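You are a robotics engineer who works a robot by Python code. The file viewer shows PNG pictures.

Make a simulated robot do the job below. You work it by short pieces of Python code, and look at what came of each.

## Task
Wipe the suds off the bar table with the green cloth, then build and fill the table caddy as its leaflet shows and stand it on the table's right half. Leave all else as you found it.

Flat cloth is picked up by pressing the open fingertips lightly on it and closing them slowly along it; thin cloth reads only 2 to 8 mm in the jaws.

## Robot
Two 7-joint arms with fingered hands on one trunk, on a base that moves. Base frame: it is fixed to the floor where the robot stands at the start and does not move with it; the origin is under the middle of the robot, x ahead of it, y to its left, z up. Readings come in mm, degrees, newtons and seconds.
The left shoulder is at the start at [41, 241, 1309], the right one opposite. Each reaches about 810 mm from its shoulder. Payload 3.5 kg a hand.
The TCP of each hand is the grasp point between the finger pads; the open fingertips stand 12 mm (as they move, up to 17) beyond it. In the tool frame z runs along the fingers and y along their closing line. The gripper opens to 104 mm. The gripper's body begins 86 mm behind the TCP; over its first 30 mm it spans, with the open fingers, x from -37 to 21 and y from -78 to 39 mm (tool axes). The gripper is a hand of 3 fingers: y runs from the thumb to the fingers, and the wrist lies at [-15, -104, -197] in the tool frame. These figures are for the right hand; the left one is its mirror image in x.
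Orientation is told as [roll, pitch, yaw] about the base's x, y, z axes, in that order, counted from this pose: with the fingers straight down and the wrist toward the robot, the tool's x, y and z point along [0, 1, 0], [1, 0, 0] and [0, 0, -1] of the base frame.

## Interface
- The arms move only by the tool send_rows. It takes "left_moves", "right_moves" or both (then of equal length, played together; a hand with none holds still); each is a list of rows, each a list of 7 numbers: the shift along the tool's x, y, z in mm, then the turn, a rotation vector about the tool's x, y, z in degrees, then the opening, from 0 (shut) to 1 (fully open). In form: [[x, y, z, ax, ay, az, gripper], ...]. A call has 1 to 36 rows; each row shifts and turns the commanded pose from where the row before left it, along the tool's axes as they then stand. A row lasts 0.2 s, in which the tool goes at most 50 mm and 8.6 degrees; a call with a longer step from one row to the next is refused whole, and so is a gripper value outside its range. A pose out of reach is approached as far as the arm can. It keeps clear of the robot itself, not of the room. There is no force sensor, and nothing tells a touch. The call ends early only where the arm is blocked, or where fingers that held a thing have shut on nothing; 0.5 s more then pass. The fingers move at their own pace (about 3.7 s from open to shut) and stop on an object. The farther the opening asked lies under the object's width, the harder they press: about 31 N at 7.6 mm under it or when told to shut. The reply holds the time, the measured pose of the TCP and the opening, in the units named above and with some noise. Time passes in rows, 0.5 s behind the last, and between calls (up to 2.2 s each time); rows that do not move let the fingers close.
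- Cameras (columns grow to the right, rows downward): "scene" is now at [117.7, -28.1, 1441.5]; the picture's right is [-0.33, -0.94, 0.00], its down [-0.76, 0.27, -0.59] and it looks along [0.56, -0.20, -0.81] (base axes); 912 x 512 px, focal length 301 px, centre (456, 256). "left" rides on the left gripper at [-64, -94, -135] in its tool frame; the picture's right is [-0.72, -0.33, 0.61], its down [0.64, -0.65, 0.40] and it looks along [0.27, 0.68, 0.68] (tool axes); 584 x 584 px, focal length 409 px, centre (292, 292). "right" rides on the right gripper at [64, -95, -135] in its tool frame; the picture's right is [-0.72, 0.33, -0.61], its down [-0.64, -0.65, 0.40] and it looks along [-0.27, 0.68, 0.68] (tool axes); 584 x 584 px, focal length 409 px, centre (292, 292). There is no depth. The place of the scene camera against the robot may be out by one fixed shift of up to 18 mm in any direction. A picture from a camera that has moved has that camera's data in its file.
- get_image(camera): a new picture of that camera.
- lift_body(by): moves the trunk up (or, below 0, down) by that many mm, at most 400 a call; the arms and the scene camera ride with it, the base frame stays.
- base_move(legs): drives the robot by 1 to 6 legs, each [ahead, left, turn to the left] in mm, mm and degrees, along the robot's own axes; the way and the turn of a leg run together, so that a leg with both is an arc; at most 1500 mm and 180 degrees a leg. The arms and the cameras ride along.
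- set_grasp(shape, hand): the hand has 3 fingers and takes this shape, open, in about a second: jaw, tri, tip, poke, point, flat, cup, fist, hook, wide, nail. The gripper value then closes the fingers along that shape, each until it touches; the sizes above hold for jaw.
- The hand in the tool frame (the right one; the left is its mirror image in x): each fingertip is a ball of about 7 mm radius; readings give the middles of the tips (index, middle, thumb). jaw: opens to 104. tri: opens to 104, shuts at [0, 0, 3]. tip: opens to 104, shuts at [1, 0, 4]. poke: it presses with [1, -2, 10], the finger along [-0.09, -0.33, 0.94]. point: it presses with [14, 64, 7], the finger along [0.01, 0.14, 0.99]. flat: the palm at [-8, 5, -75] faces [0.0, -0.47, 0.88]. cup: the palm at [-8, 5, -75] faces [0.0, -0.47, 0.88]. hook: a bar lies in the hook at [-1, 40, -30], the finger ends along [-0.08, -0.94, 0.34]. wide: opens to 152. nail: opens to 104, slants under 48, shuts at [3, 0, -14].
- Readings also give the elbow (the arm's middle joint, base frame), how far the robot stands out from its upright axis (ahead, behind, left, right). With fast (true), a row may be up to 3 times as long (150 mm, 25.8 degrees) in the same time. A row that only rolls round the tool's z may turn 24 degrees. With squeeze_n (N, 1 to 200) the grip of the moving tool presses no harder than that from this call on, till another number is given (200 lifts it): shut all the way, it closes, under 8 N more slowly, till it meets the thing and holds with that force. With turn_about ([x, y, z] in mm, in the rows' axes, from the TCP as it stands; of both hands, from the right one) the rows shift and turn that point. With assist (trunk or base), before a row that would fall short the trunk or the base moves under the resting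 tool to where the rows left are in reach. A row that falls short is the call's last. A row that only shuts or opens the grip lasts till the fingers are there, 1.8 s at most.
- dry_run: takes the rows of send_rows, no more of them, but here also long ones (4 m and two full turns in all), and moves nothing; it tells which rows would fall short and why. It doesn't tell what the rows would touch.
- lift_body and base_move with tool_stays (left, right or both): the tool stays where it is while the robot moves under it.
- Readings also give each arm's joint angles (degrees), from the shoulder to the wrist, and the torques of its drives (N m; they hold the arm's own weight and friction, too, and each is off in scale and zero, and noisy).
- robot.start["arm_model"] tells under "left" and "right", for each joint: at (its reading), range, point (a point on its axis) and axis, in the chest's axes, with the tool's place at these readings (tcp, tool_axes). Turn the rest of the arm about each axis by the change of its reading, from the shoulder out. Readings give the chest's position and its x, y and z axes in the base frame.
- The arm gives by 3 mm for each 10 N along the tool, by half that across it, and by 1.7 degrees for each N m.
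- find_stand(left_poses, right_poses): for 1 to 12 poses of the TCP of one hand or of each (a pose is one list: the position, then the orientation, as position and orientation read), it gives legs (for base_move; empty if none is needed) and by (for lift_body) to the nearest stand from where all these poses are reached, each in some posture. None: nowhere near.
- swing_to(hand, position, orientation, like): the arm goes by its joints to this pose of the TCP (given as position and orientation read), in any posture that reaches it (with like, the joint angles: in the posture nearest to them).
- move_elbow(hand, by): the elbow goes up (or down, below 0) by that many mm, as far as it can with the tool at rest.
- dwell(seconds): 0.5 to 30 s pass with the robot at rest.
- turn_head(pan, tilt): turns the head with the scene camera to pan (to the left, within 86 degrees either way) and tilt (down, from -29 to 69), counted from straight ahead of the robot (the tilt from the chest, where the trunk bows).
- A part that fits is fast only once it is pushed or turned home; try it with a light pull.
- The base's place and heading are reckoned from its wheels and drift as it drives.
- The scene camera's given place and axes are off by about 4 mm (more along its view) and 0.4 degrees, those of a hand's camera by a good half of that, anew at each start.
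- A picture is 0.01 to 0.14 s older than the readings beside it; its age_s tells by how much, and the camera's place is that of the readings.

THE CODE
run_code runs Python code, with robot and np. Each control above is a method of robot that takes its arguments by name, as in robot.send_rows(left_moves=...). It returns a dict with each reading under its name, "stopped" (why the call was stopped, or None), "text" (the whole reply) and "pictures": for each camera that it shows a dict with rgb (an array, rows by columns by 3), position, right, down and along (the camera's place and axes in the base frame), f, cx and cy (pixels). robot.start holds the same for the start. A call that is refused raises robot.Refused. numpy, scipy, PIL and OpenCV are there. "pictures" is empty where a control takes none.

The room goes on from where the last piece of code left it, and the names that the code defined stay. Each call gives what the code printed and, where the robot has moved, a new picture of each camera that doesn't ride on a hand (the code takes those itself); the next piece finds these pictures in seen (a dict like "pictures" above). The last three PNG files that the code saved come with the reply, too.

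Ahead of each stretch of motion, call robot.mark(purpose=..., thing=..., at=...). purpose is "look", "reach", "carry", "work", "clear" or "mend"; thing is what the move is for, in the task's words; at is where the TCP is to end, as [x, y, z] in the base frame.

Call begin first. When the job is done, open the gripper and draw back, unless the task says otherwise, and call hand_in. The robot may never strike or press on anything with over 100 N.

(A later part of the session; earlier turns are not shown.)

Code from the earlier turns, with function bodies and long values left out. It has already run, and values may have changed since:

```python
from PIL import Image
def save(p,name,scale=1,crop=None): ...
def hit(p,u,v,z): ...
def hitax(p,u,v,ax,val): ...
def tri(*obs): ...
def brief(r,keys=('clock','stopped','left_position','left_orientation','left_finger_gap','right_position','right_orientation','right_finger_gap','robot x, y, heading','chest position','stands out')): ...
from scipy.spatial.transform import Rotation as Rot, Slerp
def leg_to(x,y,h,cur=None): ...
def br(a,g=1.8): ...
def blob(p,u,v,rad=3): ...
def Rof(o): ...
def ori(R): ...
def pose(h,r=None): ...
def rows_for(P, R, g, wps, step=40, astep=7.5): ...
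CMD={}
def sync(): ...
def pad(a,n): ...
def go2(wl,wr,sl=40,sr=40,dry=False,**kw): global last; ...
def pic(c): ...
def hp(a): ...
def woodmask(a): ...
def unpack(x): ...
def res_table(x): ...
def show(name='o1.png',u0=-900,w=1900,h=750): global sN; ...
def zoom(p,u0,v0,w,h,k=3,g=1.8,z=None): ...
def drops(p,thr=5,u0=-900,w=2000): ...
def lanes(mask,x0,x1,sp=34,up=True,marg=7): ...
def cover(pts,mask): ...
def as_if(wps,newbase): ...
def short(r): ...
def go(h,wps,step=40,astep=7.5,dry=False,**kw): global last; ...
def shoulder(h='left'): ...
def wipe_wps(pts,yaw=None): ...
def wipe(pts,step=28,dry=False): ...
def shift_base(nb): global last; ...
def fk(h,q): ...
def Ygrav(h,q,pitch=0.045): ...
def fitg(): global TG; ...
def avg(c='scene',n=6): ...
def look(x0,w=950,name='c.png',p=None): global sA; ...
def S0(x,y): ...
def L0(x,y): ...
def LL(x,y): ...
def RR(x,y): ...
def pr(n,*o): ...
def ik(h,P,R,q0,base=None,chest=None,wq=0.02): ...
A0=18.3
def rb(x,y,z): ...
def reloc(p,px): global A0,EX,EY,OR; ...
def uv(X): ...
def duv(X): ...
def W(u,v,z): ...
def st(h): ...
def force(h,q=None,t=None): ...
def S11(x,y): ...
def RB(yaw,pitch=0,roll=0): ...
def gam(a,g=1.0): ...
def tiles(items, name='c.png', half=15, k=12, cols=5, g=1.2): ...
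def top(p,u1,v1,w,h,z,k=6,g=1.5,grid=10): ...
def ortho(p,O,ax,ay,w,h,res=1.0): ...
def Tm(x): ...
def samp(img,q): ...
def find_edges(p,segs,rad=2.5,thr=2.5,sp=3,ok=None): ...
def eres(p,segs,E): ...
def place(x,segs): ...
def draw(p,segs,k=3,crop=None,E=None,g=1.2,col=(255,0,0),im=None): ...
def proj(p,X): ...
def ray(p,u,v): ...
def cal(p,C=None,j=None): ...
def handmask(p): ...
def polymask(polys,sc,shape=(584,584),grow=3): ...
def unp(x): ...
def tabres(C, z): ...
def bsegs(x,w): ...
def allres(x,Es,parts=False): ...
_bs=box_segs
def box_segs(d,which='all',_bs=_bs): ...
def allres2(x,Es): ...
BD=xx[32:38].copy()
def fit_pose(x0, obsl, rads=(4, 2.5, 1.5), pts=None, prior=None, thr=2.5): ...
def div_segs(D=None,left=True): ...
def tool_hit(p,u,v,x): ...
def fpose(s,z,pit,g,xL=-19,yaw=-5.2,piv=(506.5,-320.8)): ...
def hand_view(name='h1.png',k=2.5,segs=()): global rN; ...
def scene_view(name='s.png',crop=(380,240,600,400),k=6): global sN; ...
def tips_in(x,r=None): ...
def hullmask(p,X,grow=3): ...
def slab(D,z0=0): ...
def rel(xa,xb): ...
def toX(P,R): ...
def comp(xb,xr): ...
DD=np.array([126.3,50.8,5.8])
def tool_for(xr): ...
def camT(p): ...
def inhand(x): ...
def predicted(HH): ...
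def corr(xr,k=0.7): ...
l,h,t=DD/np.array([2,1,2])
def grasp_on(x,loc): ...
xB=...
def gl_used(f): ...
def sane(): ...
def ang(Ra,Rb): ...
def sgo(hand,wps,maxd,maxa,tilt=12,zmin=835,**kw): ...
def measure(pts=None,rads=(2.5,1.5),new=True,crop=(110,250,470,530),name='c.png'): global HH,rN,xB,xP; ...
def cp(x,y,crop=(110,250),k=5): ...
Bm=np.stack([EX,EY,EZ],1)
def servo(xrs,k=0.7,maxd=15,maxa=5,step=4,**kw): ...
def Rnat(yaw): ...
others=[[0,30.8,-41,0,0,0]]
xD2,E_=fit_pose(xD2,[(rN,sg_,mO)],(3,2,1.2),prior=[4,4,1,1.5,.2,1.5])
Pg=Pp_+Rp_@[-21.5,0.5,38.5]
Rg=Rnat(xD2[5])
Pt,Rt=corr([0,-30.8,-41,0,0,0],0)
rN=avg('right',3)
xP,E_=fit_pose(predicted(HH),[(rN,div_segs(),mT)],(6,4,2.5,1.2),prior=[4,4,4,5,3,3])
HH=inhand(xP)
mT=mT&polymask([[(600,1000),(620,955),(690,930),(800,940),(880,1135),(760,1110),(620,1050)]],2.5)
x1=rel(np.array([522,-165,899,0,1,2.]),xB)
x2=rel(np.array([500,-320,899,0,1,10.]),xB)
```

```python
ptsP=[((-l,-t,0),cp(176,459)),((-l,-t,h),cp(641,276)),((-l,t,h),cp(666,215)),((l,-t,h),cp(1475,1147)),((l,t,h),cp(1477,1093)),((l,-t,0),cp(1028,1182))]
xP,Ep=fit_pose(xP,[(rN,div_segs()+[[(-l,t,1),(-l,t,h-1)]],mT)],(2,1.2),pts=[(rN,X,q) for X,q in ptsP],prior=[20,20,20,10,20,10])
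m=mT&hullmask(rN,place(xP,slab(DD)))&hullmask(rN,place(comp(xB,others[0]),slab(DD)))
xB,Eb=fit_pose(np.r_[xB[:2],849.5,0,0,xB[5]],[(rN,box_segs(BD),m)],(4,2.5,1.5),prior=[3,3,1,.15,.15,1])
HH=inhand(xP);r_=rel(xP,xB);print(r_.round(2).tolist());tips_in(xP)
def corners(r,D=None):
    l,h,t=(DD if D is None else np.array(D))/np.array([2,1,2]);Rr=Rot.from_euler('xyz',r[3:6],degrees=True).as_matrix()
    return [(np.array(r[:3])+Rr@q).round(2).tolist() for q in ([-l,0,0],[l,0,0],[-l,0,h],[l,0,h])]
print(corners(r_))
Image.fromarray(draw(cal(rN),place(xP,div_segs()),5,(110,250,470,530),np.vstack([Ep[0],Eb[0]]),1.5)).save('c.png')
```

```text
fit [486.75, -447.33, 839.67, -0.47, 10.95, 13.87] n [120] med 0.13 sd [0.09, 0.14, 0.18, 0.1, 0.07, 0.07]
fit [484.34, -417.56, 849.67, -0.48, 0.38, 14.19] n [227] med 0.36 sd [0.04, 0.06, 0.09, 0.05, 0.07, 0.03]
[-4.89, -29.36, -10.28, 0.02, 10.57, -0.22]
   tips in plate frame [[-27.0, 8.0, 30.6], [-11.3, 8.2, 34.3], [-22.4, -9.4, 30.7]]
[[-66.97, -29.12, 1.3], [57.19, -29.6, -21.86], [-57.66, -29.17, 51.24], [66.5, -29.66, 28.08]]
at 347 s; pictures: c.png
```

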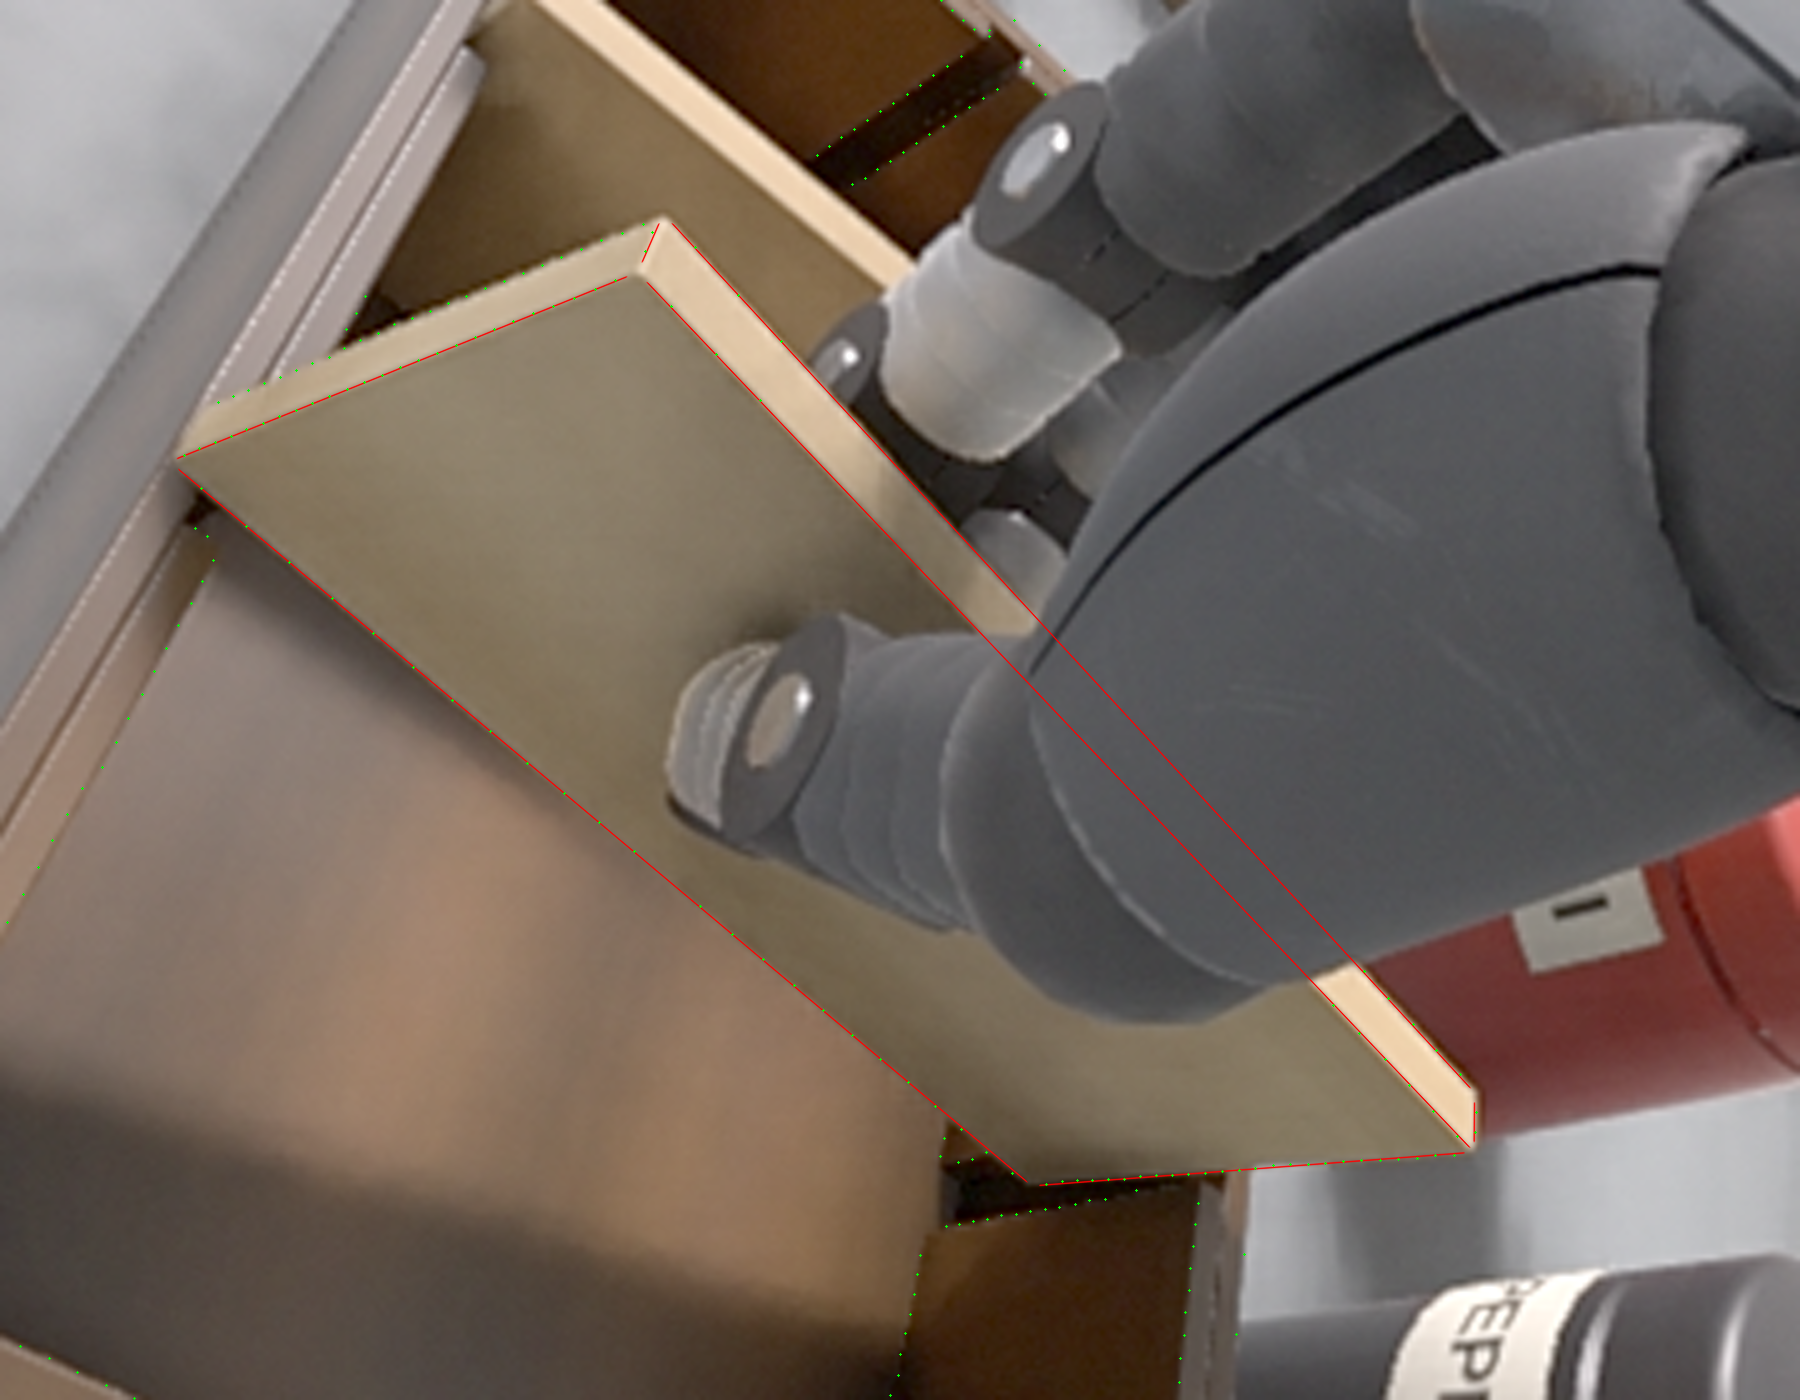

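```python
xb_,Eb=fit_pose(xB,[(rN,box_segs(BD),m)],(2.5,1.5),prior=[5,5,5,3,3,3])
r_=rel(xP,xb_);print(r_.round(2).tolist(),corners(r_))
Image.fromarray(draw(cal(rN),place(xb_,box_segs(BD)),3,None,Eb[0],1.5)).save('c.png')
scene_view('s.png',(440,260,600,400),8)
```

```text
fit [484.32, -417.6, 849.71, -0.52, 0.43, 14.18] n [227] med 0.37 sd [0.04, 0.06, 0.09, 0.05, 0.07, 0.03]
[-4.86, -29.32, -10.35, 0.06, 10.52, -0.21] [[-66.95, -29.1, 1.18], [57.23, -29.55, -21.88], [-57.67, -29.18, 51.13], [66.5, -29.63, 28.07]]
at 347 s; pictures: c.png, s.png
```

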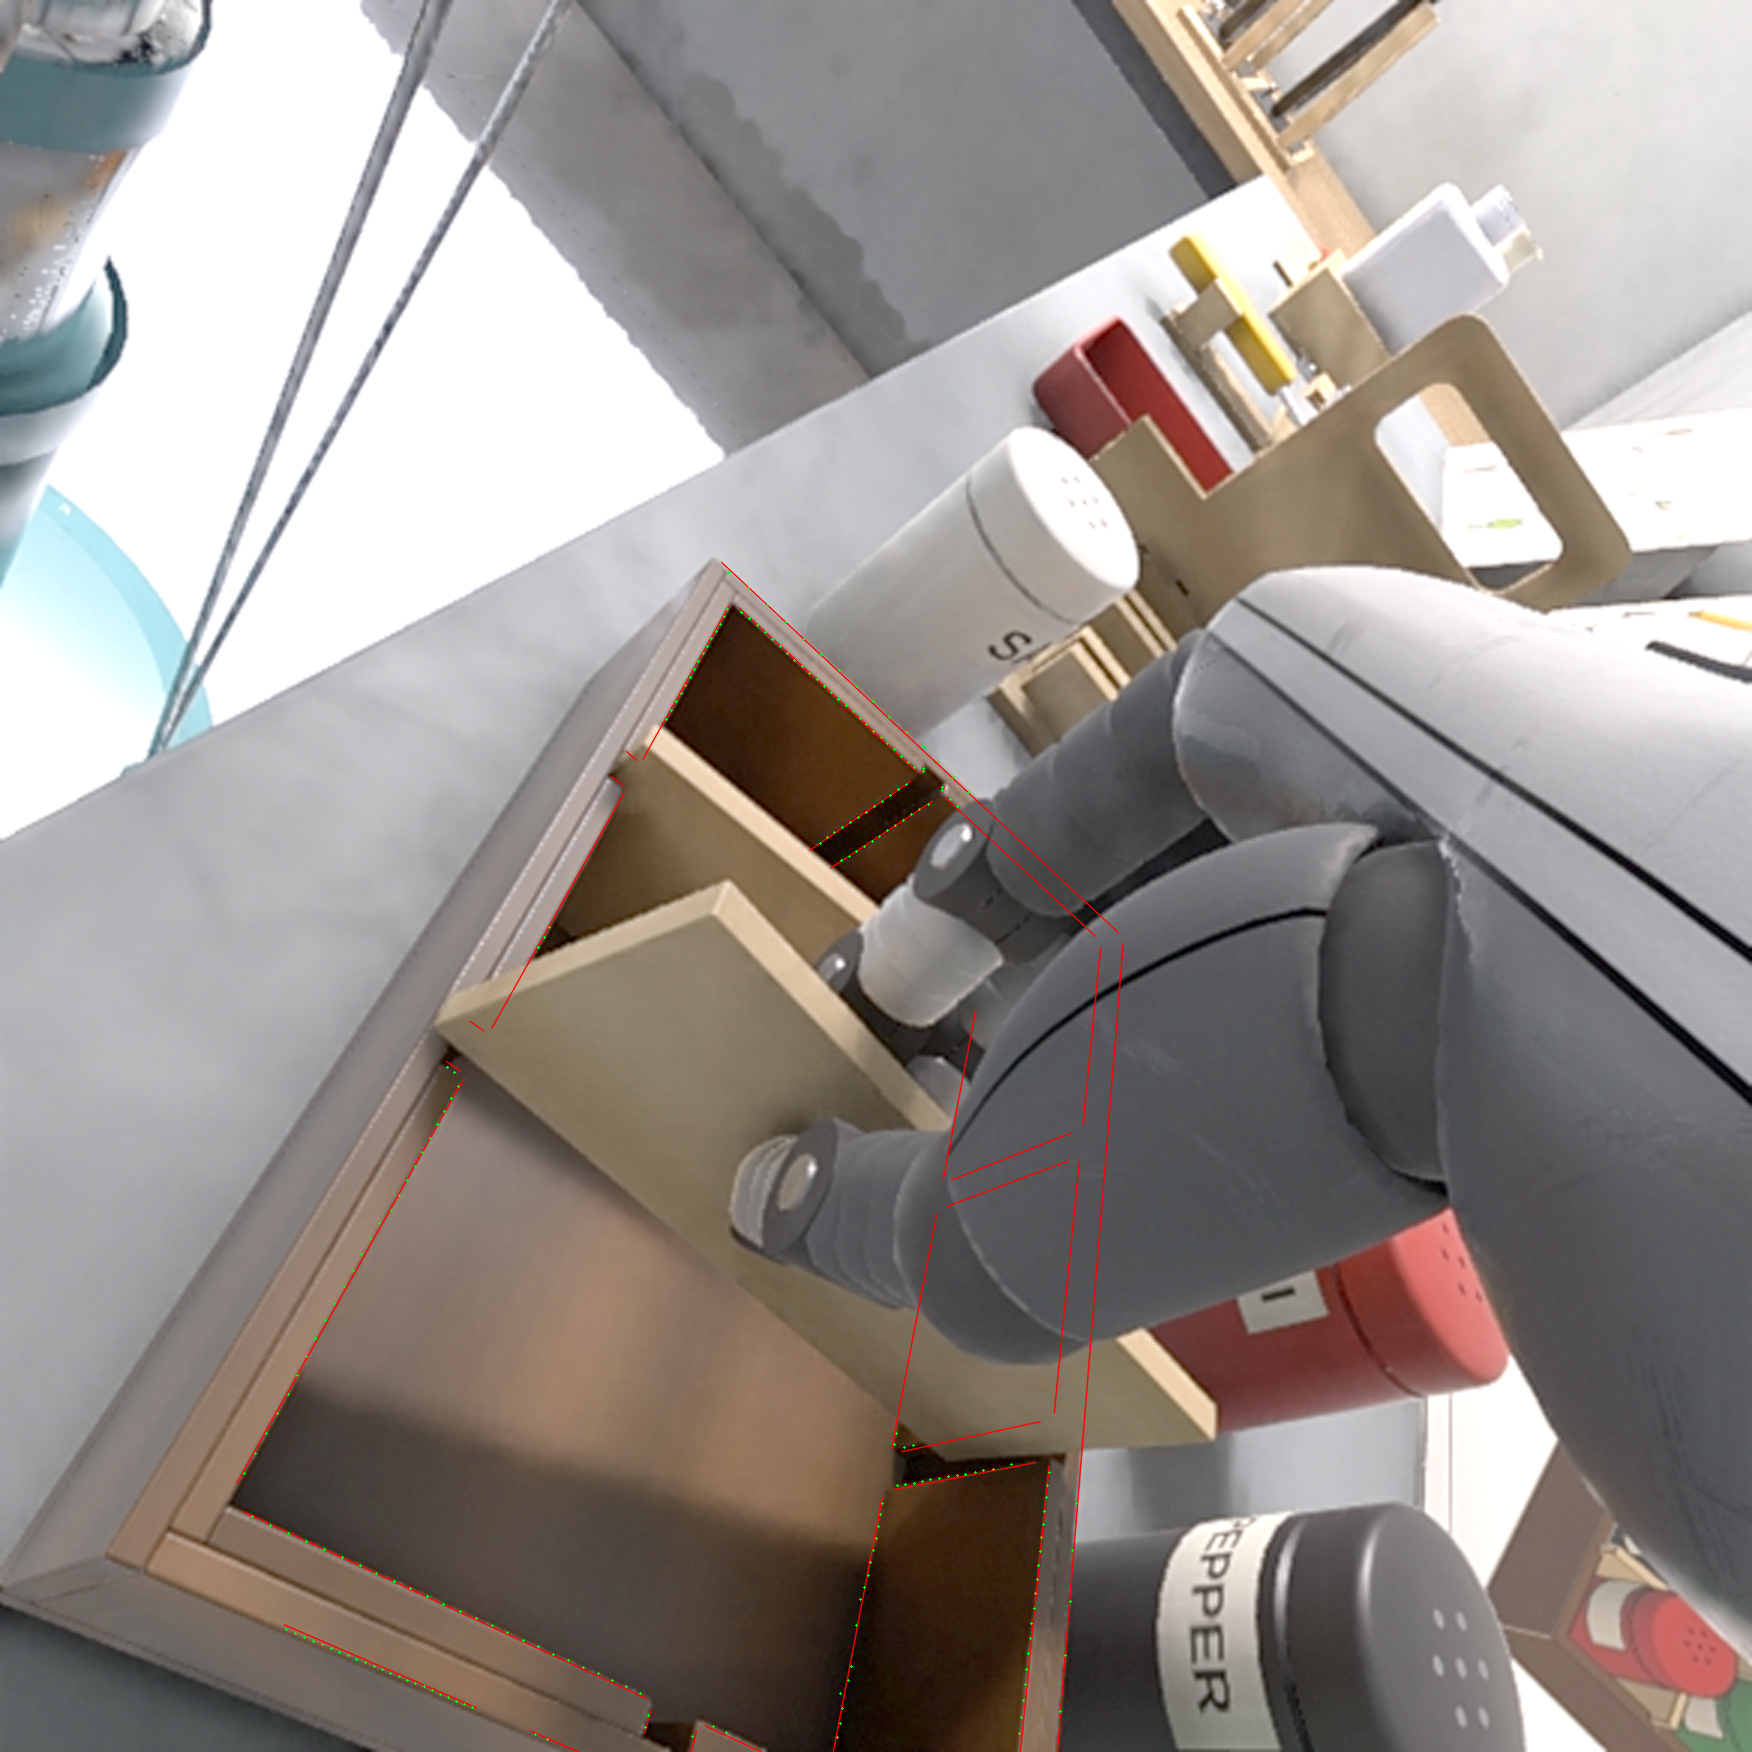

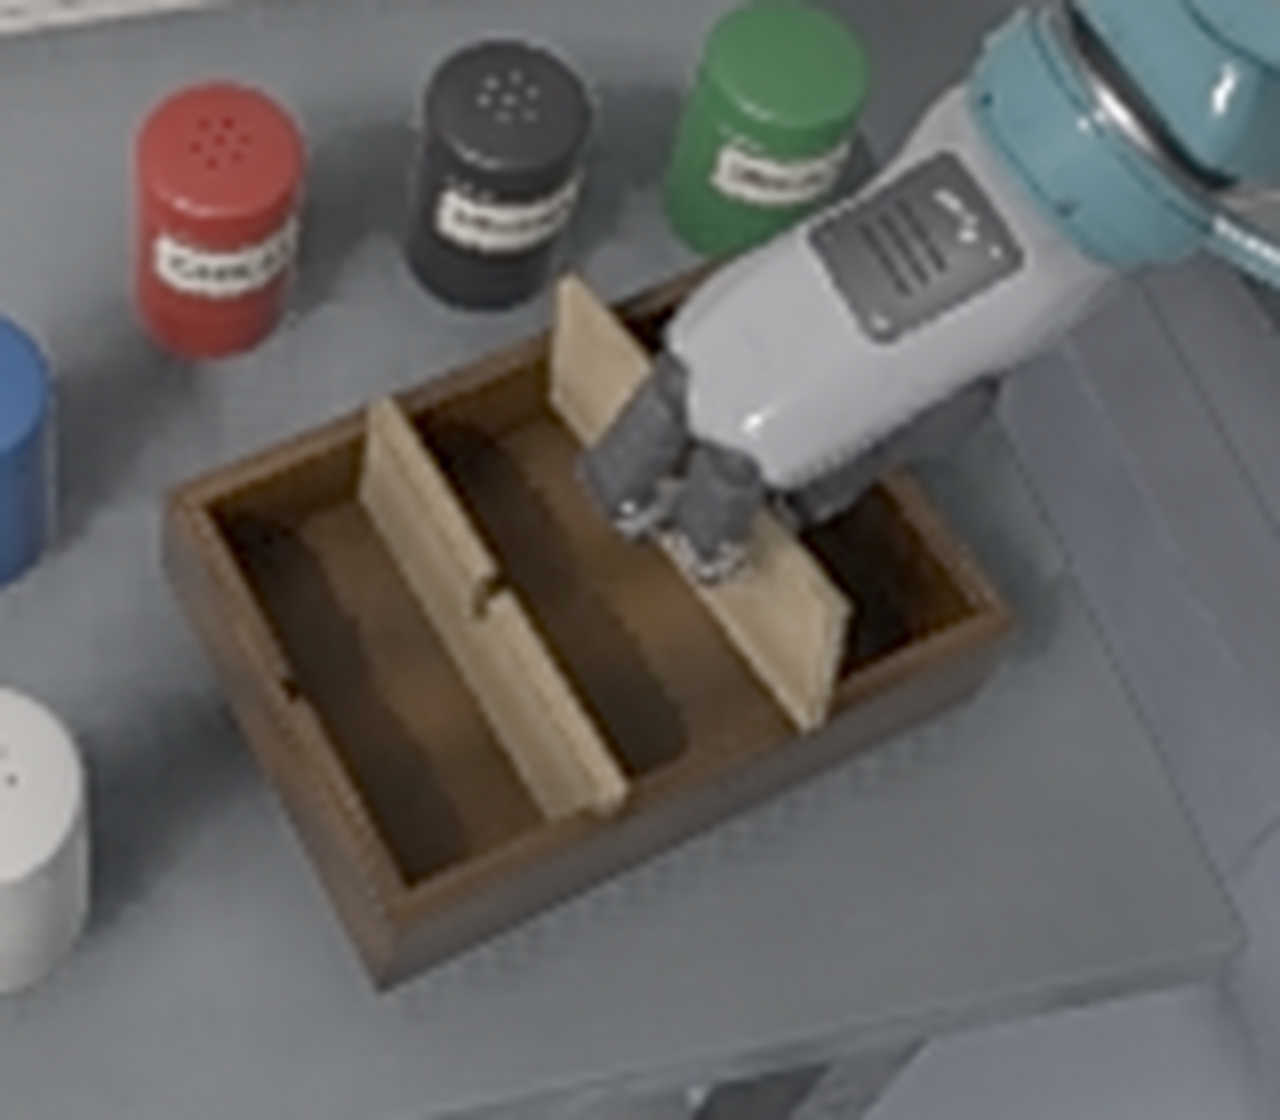

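```python
box_segs=_bs
xB,Eb=fit_pose(np.r_[484.5,-416.2,849.5,0,0,14.3],[(rN,box_segs(BD),m)],(3,2,1.2),prior=[3,3,1,.15,.15,1])
r_=rel(xP,xB);print(r_.round(2).tolist(),corners(r_))
for x_ in ([-1.5,-30.8,0,0,4,0],[0,-30.8,-41,0,0,0]):
    Pt,Rt=corr(x_,0);print(uv(Pt),ori(Rt)-[0,0,A0])
```

```text
fit [484.6, -416.95, 848.93, -0.03, -0.07, 14.31] n [197] med 0.15 sd [0.04, 0.05, 0.08, 0.05, 0.05, 0.02]
[-5.44, -29.96, -9.27, -0.44, 11.02, -0.43] [[-67.42, -29.49, 2.8], [56.55, -30.42, -21.33], [-57.71, -29.17, 52.66], [66.25, -30.1, 28.53]]
[ 471.4 -451.1  884.9] [-10.2  -6.2 100.4]
[ 470.5 -451.3  842.4] [-14.3  -6.4 100.8]
at 347 s; pictures: none, as the robot has not moved
```

```python
robot.mark(purpose='mend',thing='second cross divider',at=Pt.tolist())
servo([[*r_,3],[-0.3,-30.8,-1.7,0,4,0,2]],k=0.3,maxd=14,maxa=9,astep=2,squeeze_n=16,tilt=18);r_=measure(rads=(4,2.5,1.5));print(corners(r_))
```

```text
right t 348.2 uv [ 471.3 -449.9  883.3] ori [-10.   -5.6 100.4] err [-1.1  0.7 -0.1] [-0.5  0.   0. ] gap 0.3 F [-0.9 -0.1  1.2] elbow [ 228.4 -679.2 1150.2] 
   q [5.4, 52.6, -23.6, 94.0, 94.0, -61.0, -92.7] tau [4.9, 8.28, 4.47, 2.74, 0.63, 0.27, -0.01] tips [[8.0, 3.9, 4.5], [-11.3, 7.1, 3.6], [1.2, -10.1, 2.3]]
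fit [490.12, -446.65, 846.47, -0.35, 4.58, 15.06] n [120] med 0.12 sd [0.12, 0.15, 0.17, 0.09, 0.07, 0.07]
fit [484.84, -415.43, 850.04, 0.17, -0.07, 14.47] n [226] med 0.18 sd [0.05, 0.06, 0.08, 0.04, 0.05, 0.02]
plate change vs prediction [-1.5, -0.2, -0.6, -0.2, 0.8, 0.6] box change [0.2, 1.5, 1.1, 0.2, -0.0, 0.2]
rel [-2.69, -31.56, -3.48, -0.52, 4.65, 0.57]
   tips in plate frame [[-28.1, 6.5, 29.3], [-9.5, 7.7, 35.3], [-23.2, -8.2, 31.6]]
[[-65.63, -32.19, 1.64], [60.25, -30.94, -8.6], [-61.51, -31.69, 52.28], [64.36, -30.43, 42.03]]
at 348 s; pictures: scene, c.png
```

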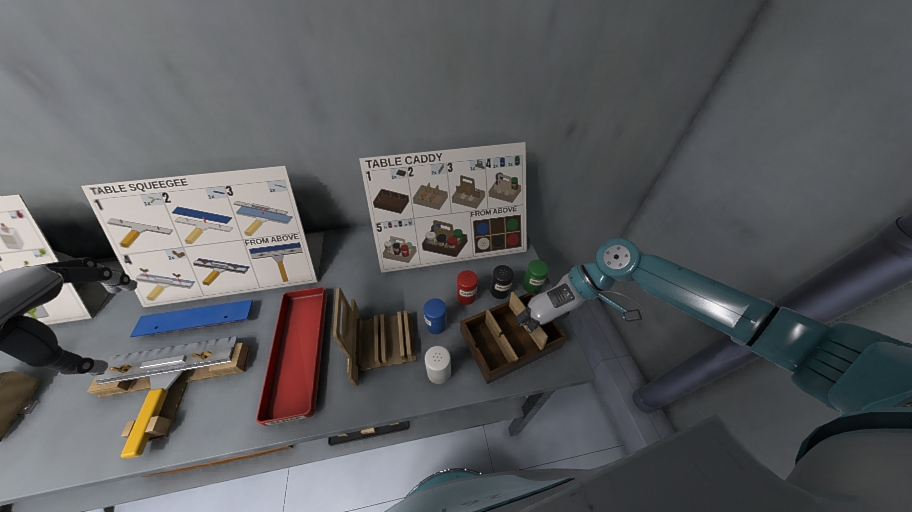

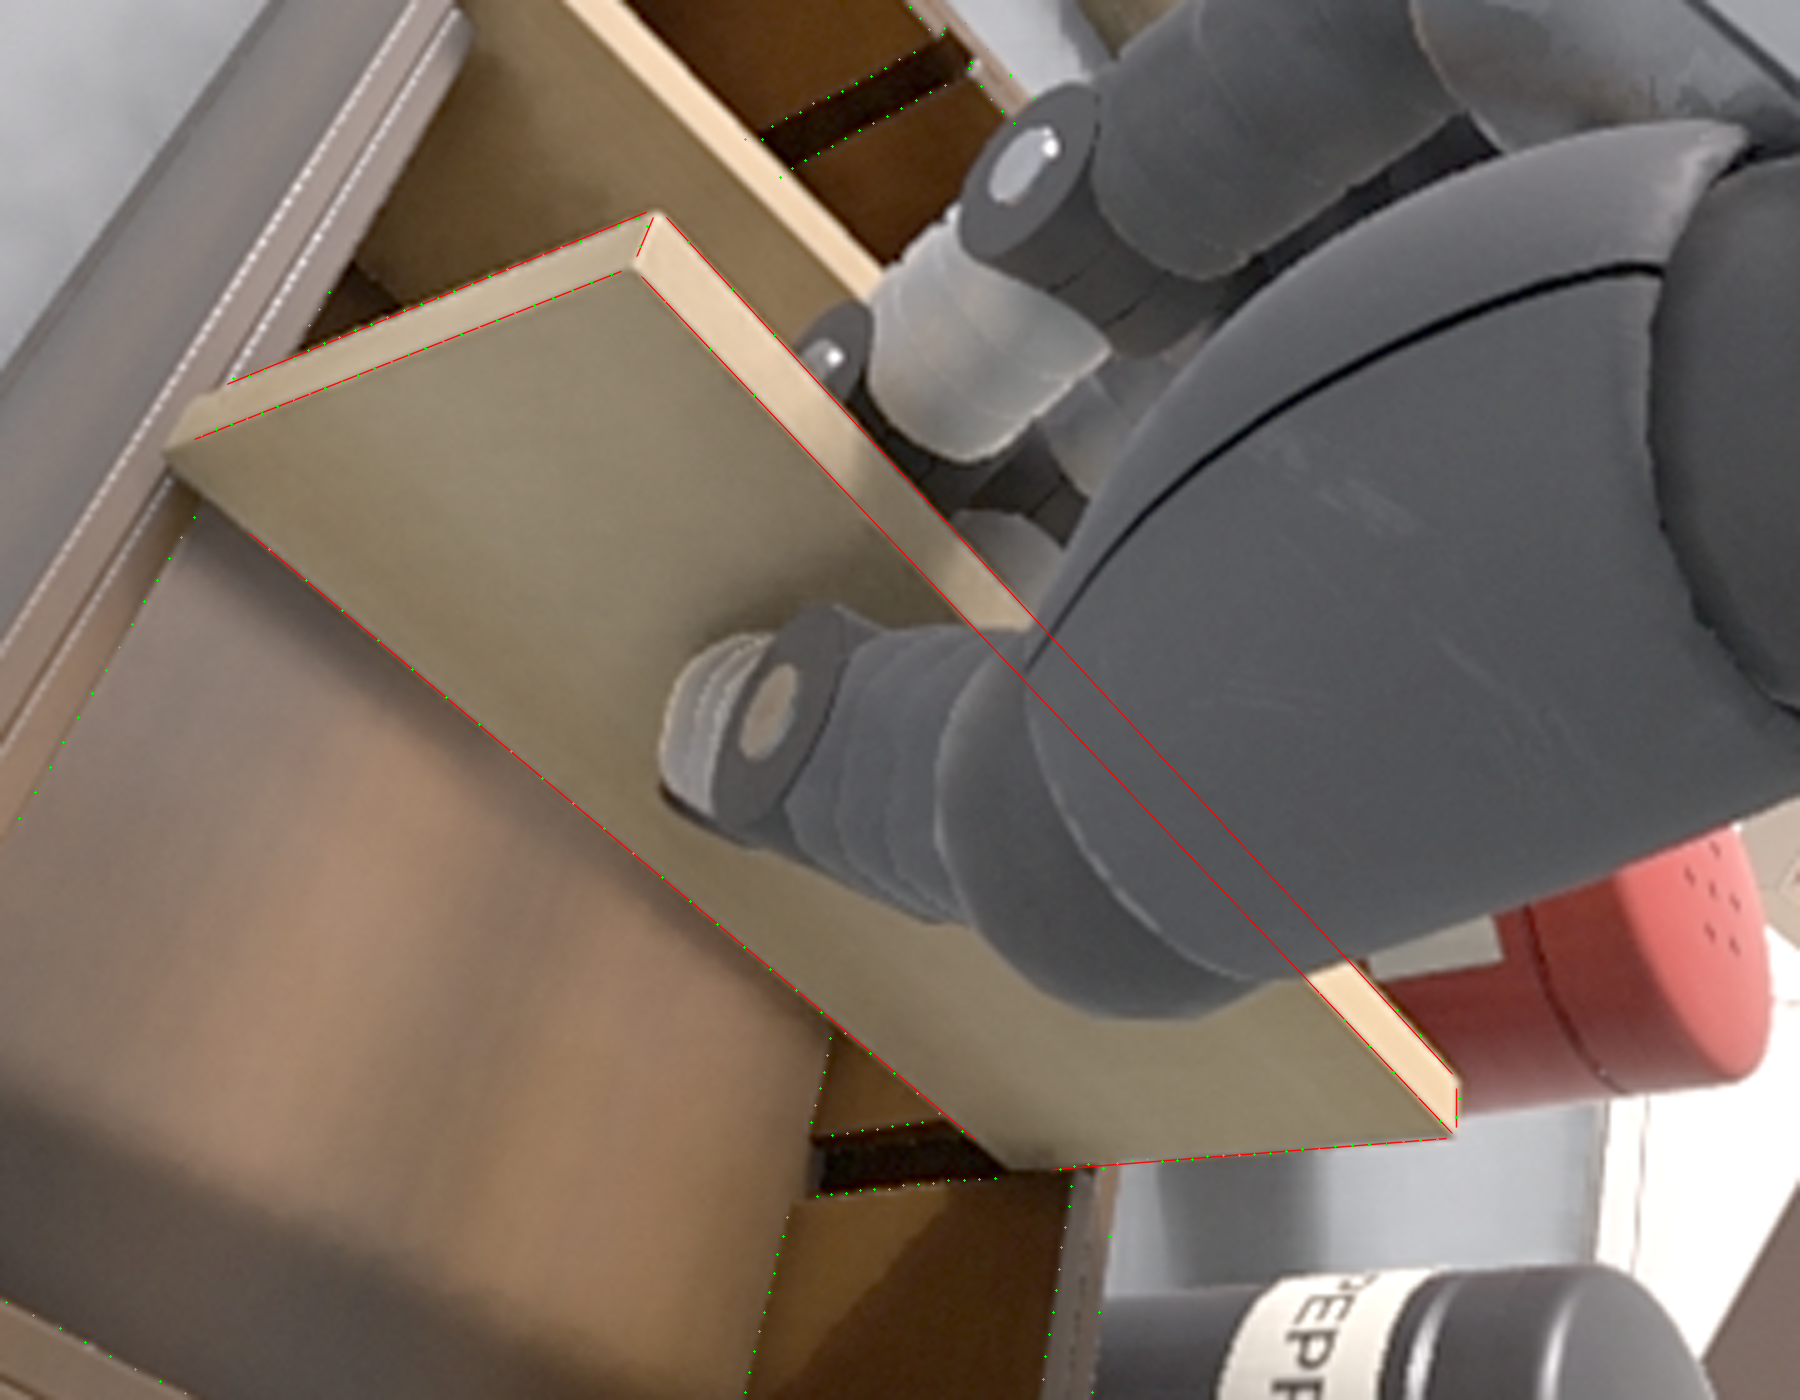

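```python
servo([[0.0,-30.8,-2.2,0,3.4,0,1.5]],k=0.3,maxd=8,maxa=3,astep=2,tilt=18);r_=measure();print(corners(r_))
```

```text
right t 348.9 uv [ 472.4 -449.5  883.5] ori [-10.9  -6.3 100. ] err [-1.4 -0.1 -0.7] [-0.3  0.4  0.1] gap 0.3 F [-0.9 -0.9  1.2] elbow [ 225.2 -678.5 1147.7] 
   q [4.3, 52.6, -22.8, 94.5, 94.6, -59.8, -93.4] tau [4.95, 7.34, 4.81, 2.44, 0.77, 0.24, 0.03] tips [[8.0, 3.9, 4.5], [-11.3, 7.1, 3.6], [1.2, -10.1, 2.3]]
fit [491.65, -445.66, 846.15, -0.85, 2.08, 14.45] n [120] med 0.1 sd [0.12, 0.16, 0.18, 0.09, 0.07, 0.07]
fit [484.43, -416.04, 848.79, 0.12, -0.07, 14.35] n [225] med 0.17 sd [0.05, 0.06, 0.08, 0.04, 0.04, 0.02]
plate change vs prediction [1.1, -0.0, 0.0, -1.1, -1.5, -0.0] box change [-0.4, -0.6, -1.3, -0.0, -0.0, -0.1]
rel [-0.35, -30.49, -2.58, -0.97, 2.16, 0.1]
   tips in plate frame [[-27.4, 5.7, 31.0], [-8.6, 6.8, 36.6], [-22.3, -9.1, 32.9]]
[[-63.46, -30.6, -0.2], [62.75, -30.39, -4.96], [-61.55, -29.73, 50.55], [64.66, -29.52, 45.8]]
at 349 s; pictures: scene, c.png
```

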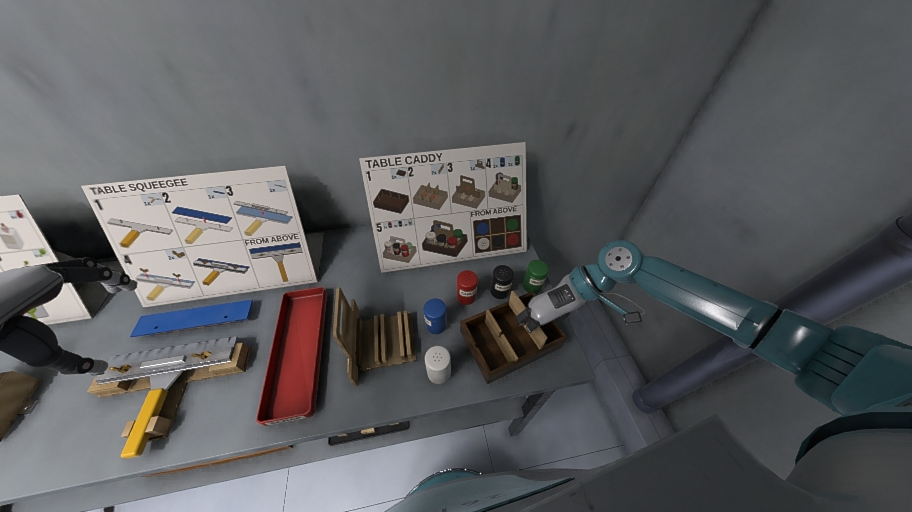

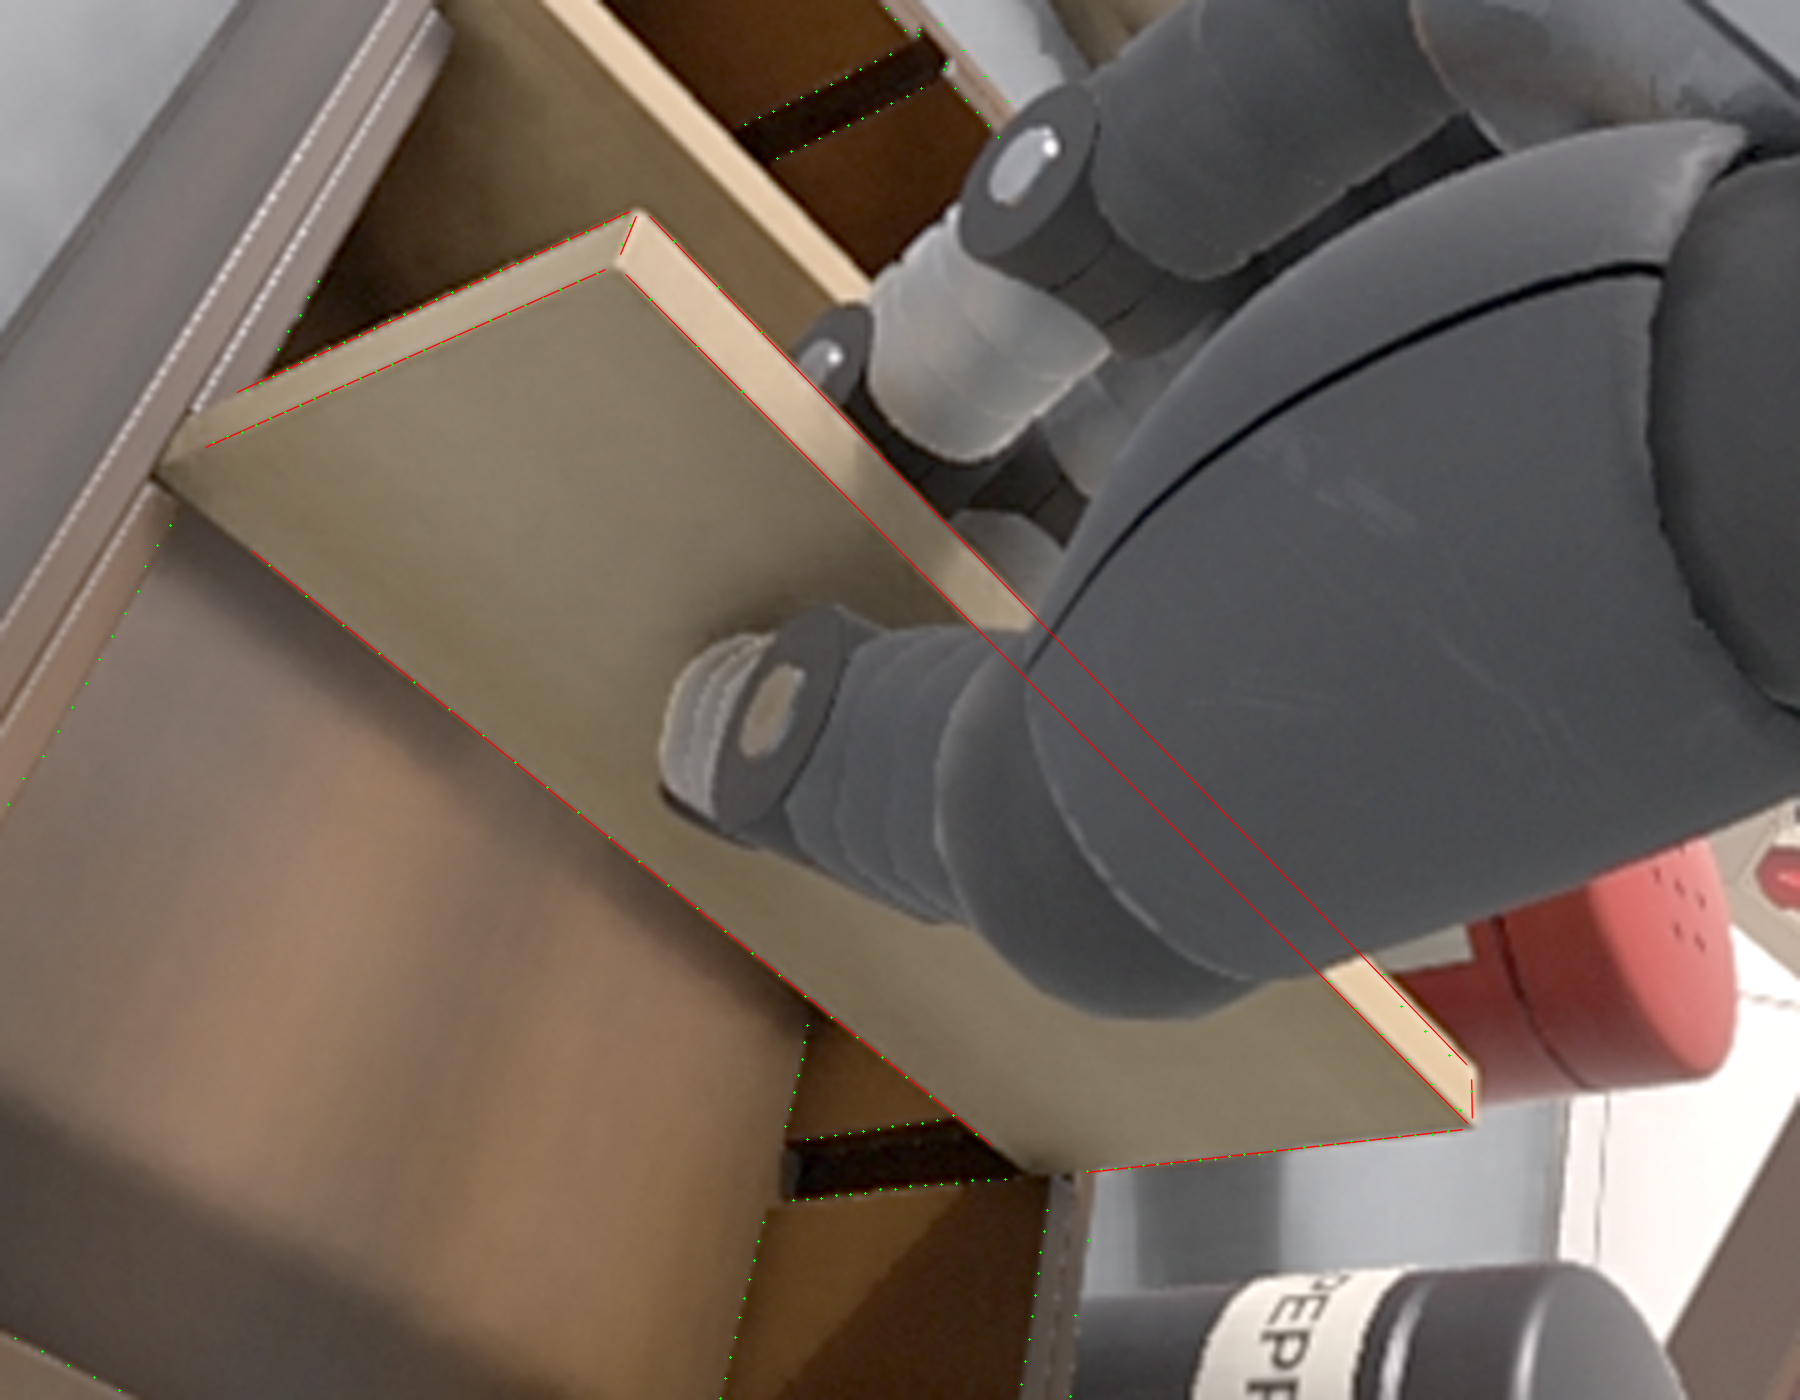

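```python
robot.mark(purpose='work',thing='second cross divider',at=corr([0,-30.8,-41,0,0,0],0)[0].tolist())
servo([[0.4,-30.8,-3.5,-0.9,1.2,0,1.5],[0.3,-30.9,-8,-0.9,0,0,2.5]],k=0,maxd=10,maxa=3,tilt=18);r_=measure();print(corners(r_))
```

```text
right t 349.8 uv [ 473.  -451.3  877.9] ori [-13.5  -6.7 100.2] err [-0.2 -1.3 -0.2] [-0.1 -0.   0.1] gap 0.3 F [-1.4  0.6  0.4] elbow [ 215.2 -678.8 1147.9] 
   q [2.3, 52.1, -21.6, 94.1, 95.2, -57.7, -97.1] tau [5.18, 8.54, 4.7, 2.91, 0.56, 0.36, 0.04] tips [[8.0, 3.9, 4.5], [-11.3, 7.1, 3.6], [1.2, -10.1, 2.3]]
fit [493.69, -445.68, 843.35, 0.05, -0.75, 14.78] n [118] med 0.12 sd [0.14, 0.17, 0.18, 0.09, 0.07, 0.08]
fit [483.21, -416.15, 851.3, -0.03, -1.27, 13.71] n [211] med 0.41 sd [0.07, 0.08, 0.1, 0.06, 0.06, 0.03]
plate change vs prediction [-0.2, 0.2, 0.6, 0.8, -0.3, 0.4] box change [-1.2, -0.1, 2.5, -0.1, -1.2, -0.6]
rel [3.0, -31.17, -8.03, 0.1, 0.52, 1.07]
   tips in plate frame [[-27.4, 5.0, 29.2], [-8.7, 6.1, 34.6], [-22.5, -9.8, 31.2]]
[[-60.13, -32.35, -7.46], [66.14, -29.99, -8.6], [-59.67, -32.43, 43.34], [66.6, -30.07, 42.2]]
at 350 s; pictures: scene, c.png
```

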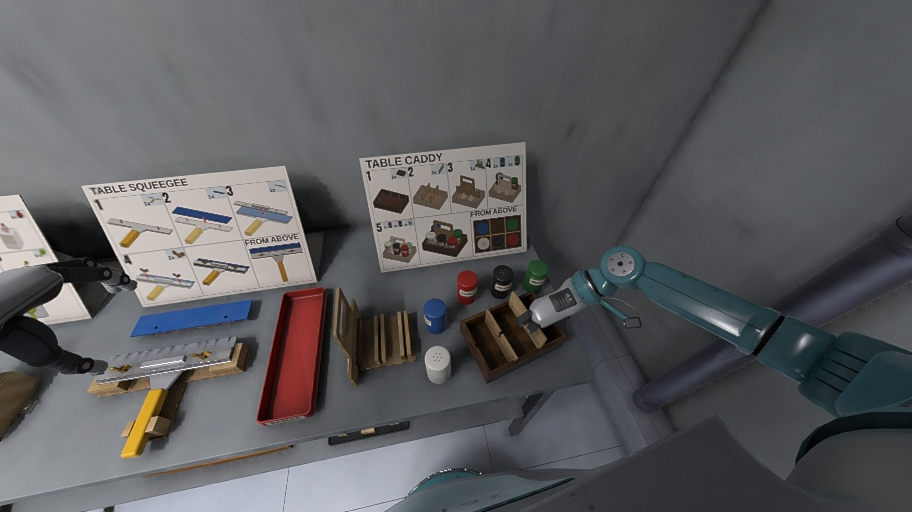

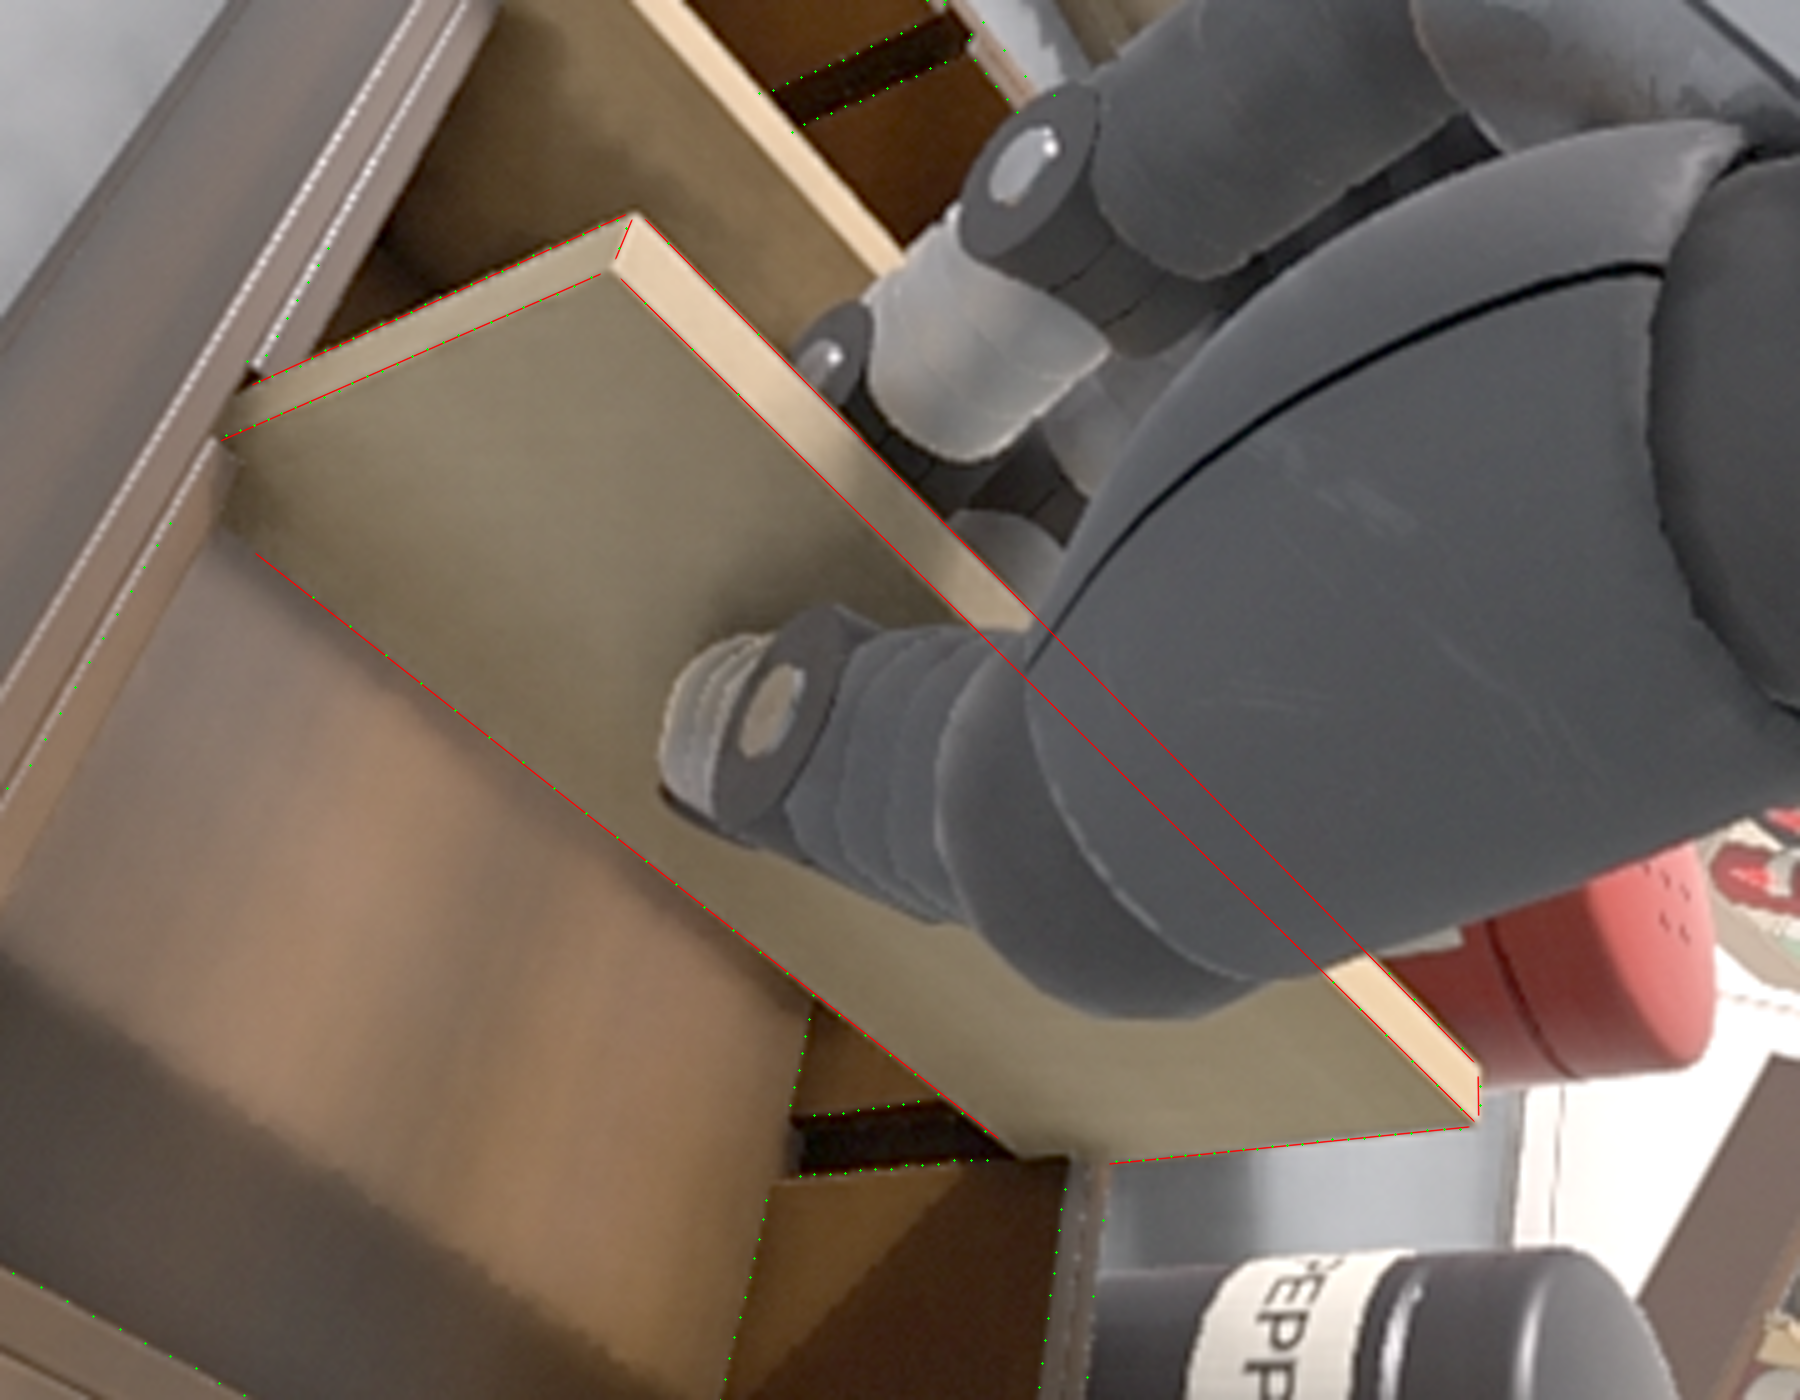

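```python
xB=np.array([485,-416.2,849.3,0,0,14.35])
Pc,Rc=CMD['right']
sgo('right',[(Pc-[0,0,28],Rc,0,7),(Pc-[0,0,38],Rc,0,3.4)],42,3,tilt=18);st('right');r_=measure(crop=(110,180,480,530));print(corners(r_))
```

```text
right t 351.5 uv [ 472.4 -448.8  841.8] ori [-13.8  -6.8 100.2] err [-0.8  1.2  1.7] [ 0.  -0.3  0.1] gap 0.4 F [-0.9 -0.1 10.5] elbow [ 221.2 -660.  1131. ] 
   q [3.6, 47.6, -23.3, 86.9, 94.6, -57.3, -102.9] tau [1.98, 7.06, 2.03, 0.92, -0.42, 0.06, 0.03] tips [[8.0, 3.9, 4.5], [-11.3, 7.1, 3.6], [0.7, -9.8, 2.8]]
fit [495.28, -444.47, 808.09, -0.73, -0.31, 14.5] n [55] med 0.2 sd [0.58, 0.48, 0.49, 0.25, 0.25, 0.24]
fit [486.44, -415.36, 849.48, 0.12, -0.05, 14.67] n [154] med 0.15 sd [0.07, 0.09, 0.07, 0.04, 0.05, 0.03]
plate change vs prediction [0.6, 0.5, -0.6, -0.8, 0.7, -0.3] box change [1.4, 0.8, 0.2, 0.1, -0.0, 0.3]
rel [1.14, -30.48, -41.32, -0.85, -0.26, -0.17]
   tips in plate frame [[-29.4, 6.3, 28.2], [-10.7, 7.4, 33.9], [-23.8, -8.2, 29.7]]
[[-62.01, -30.3, -41.62], [64.29, -30.67, -41.03], [-62.24, -29.54, 9.18], [64.06, -29.91, 9.76]]
at 351 s; pictures: scene, c.png
```

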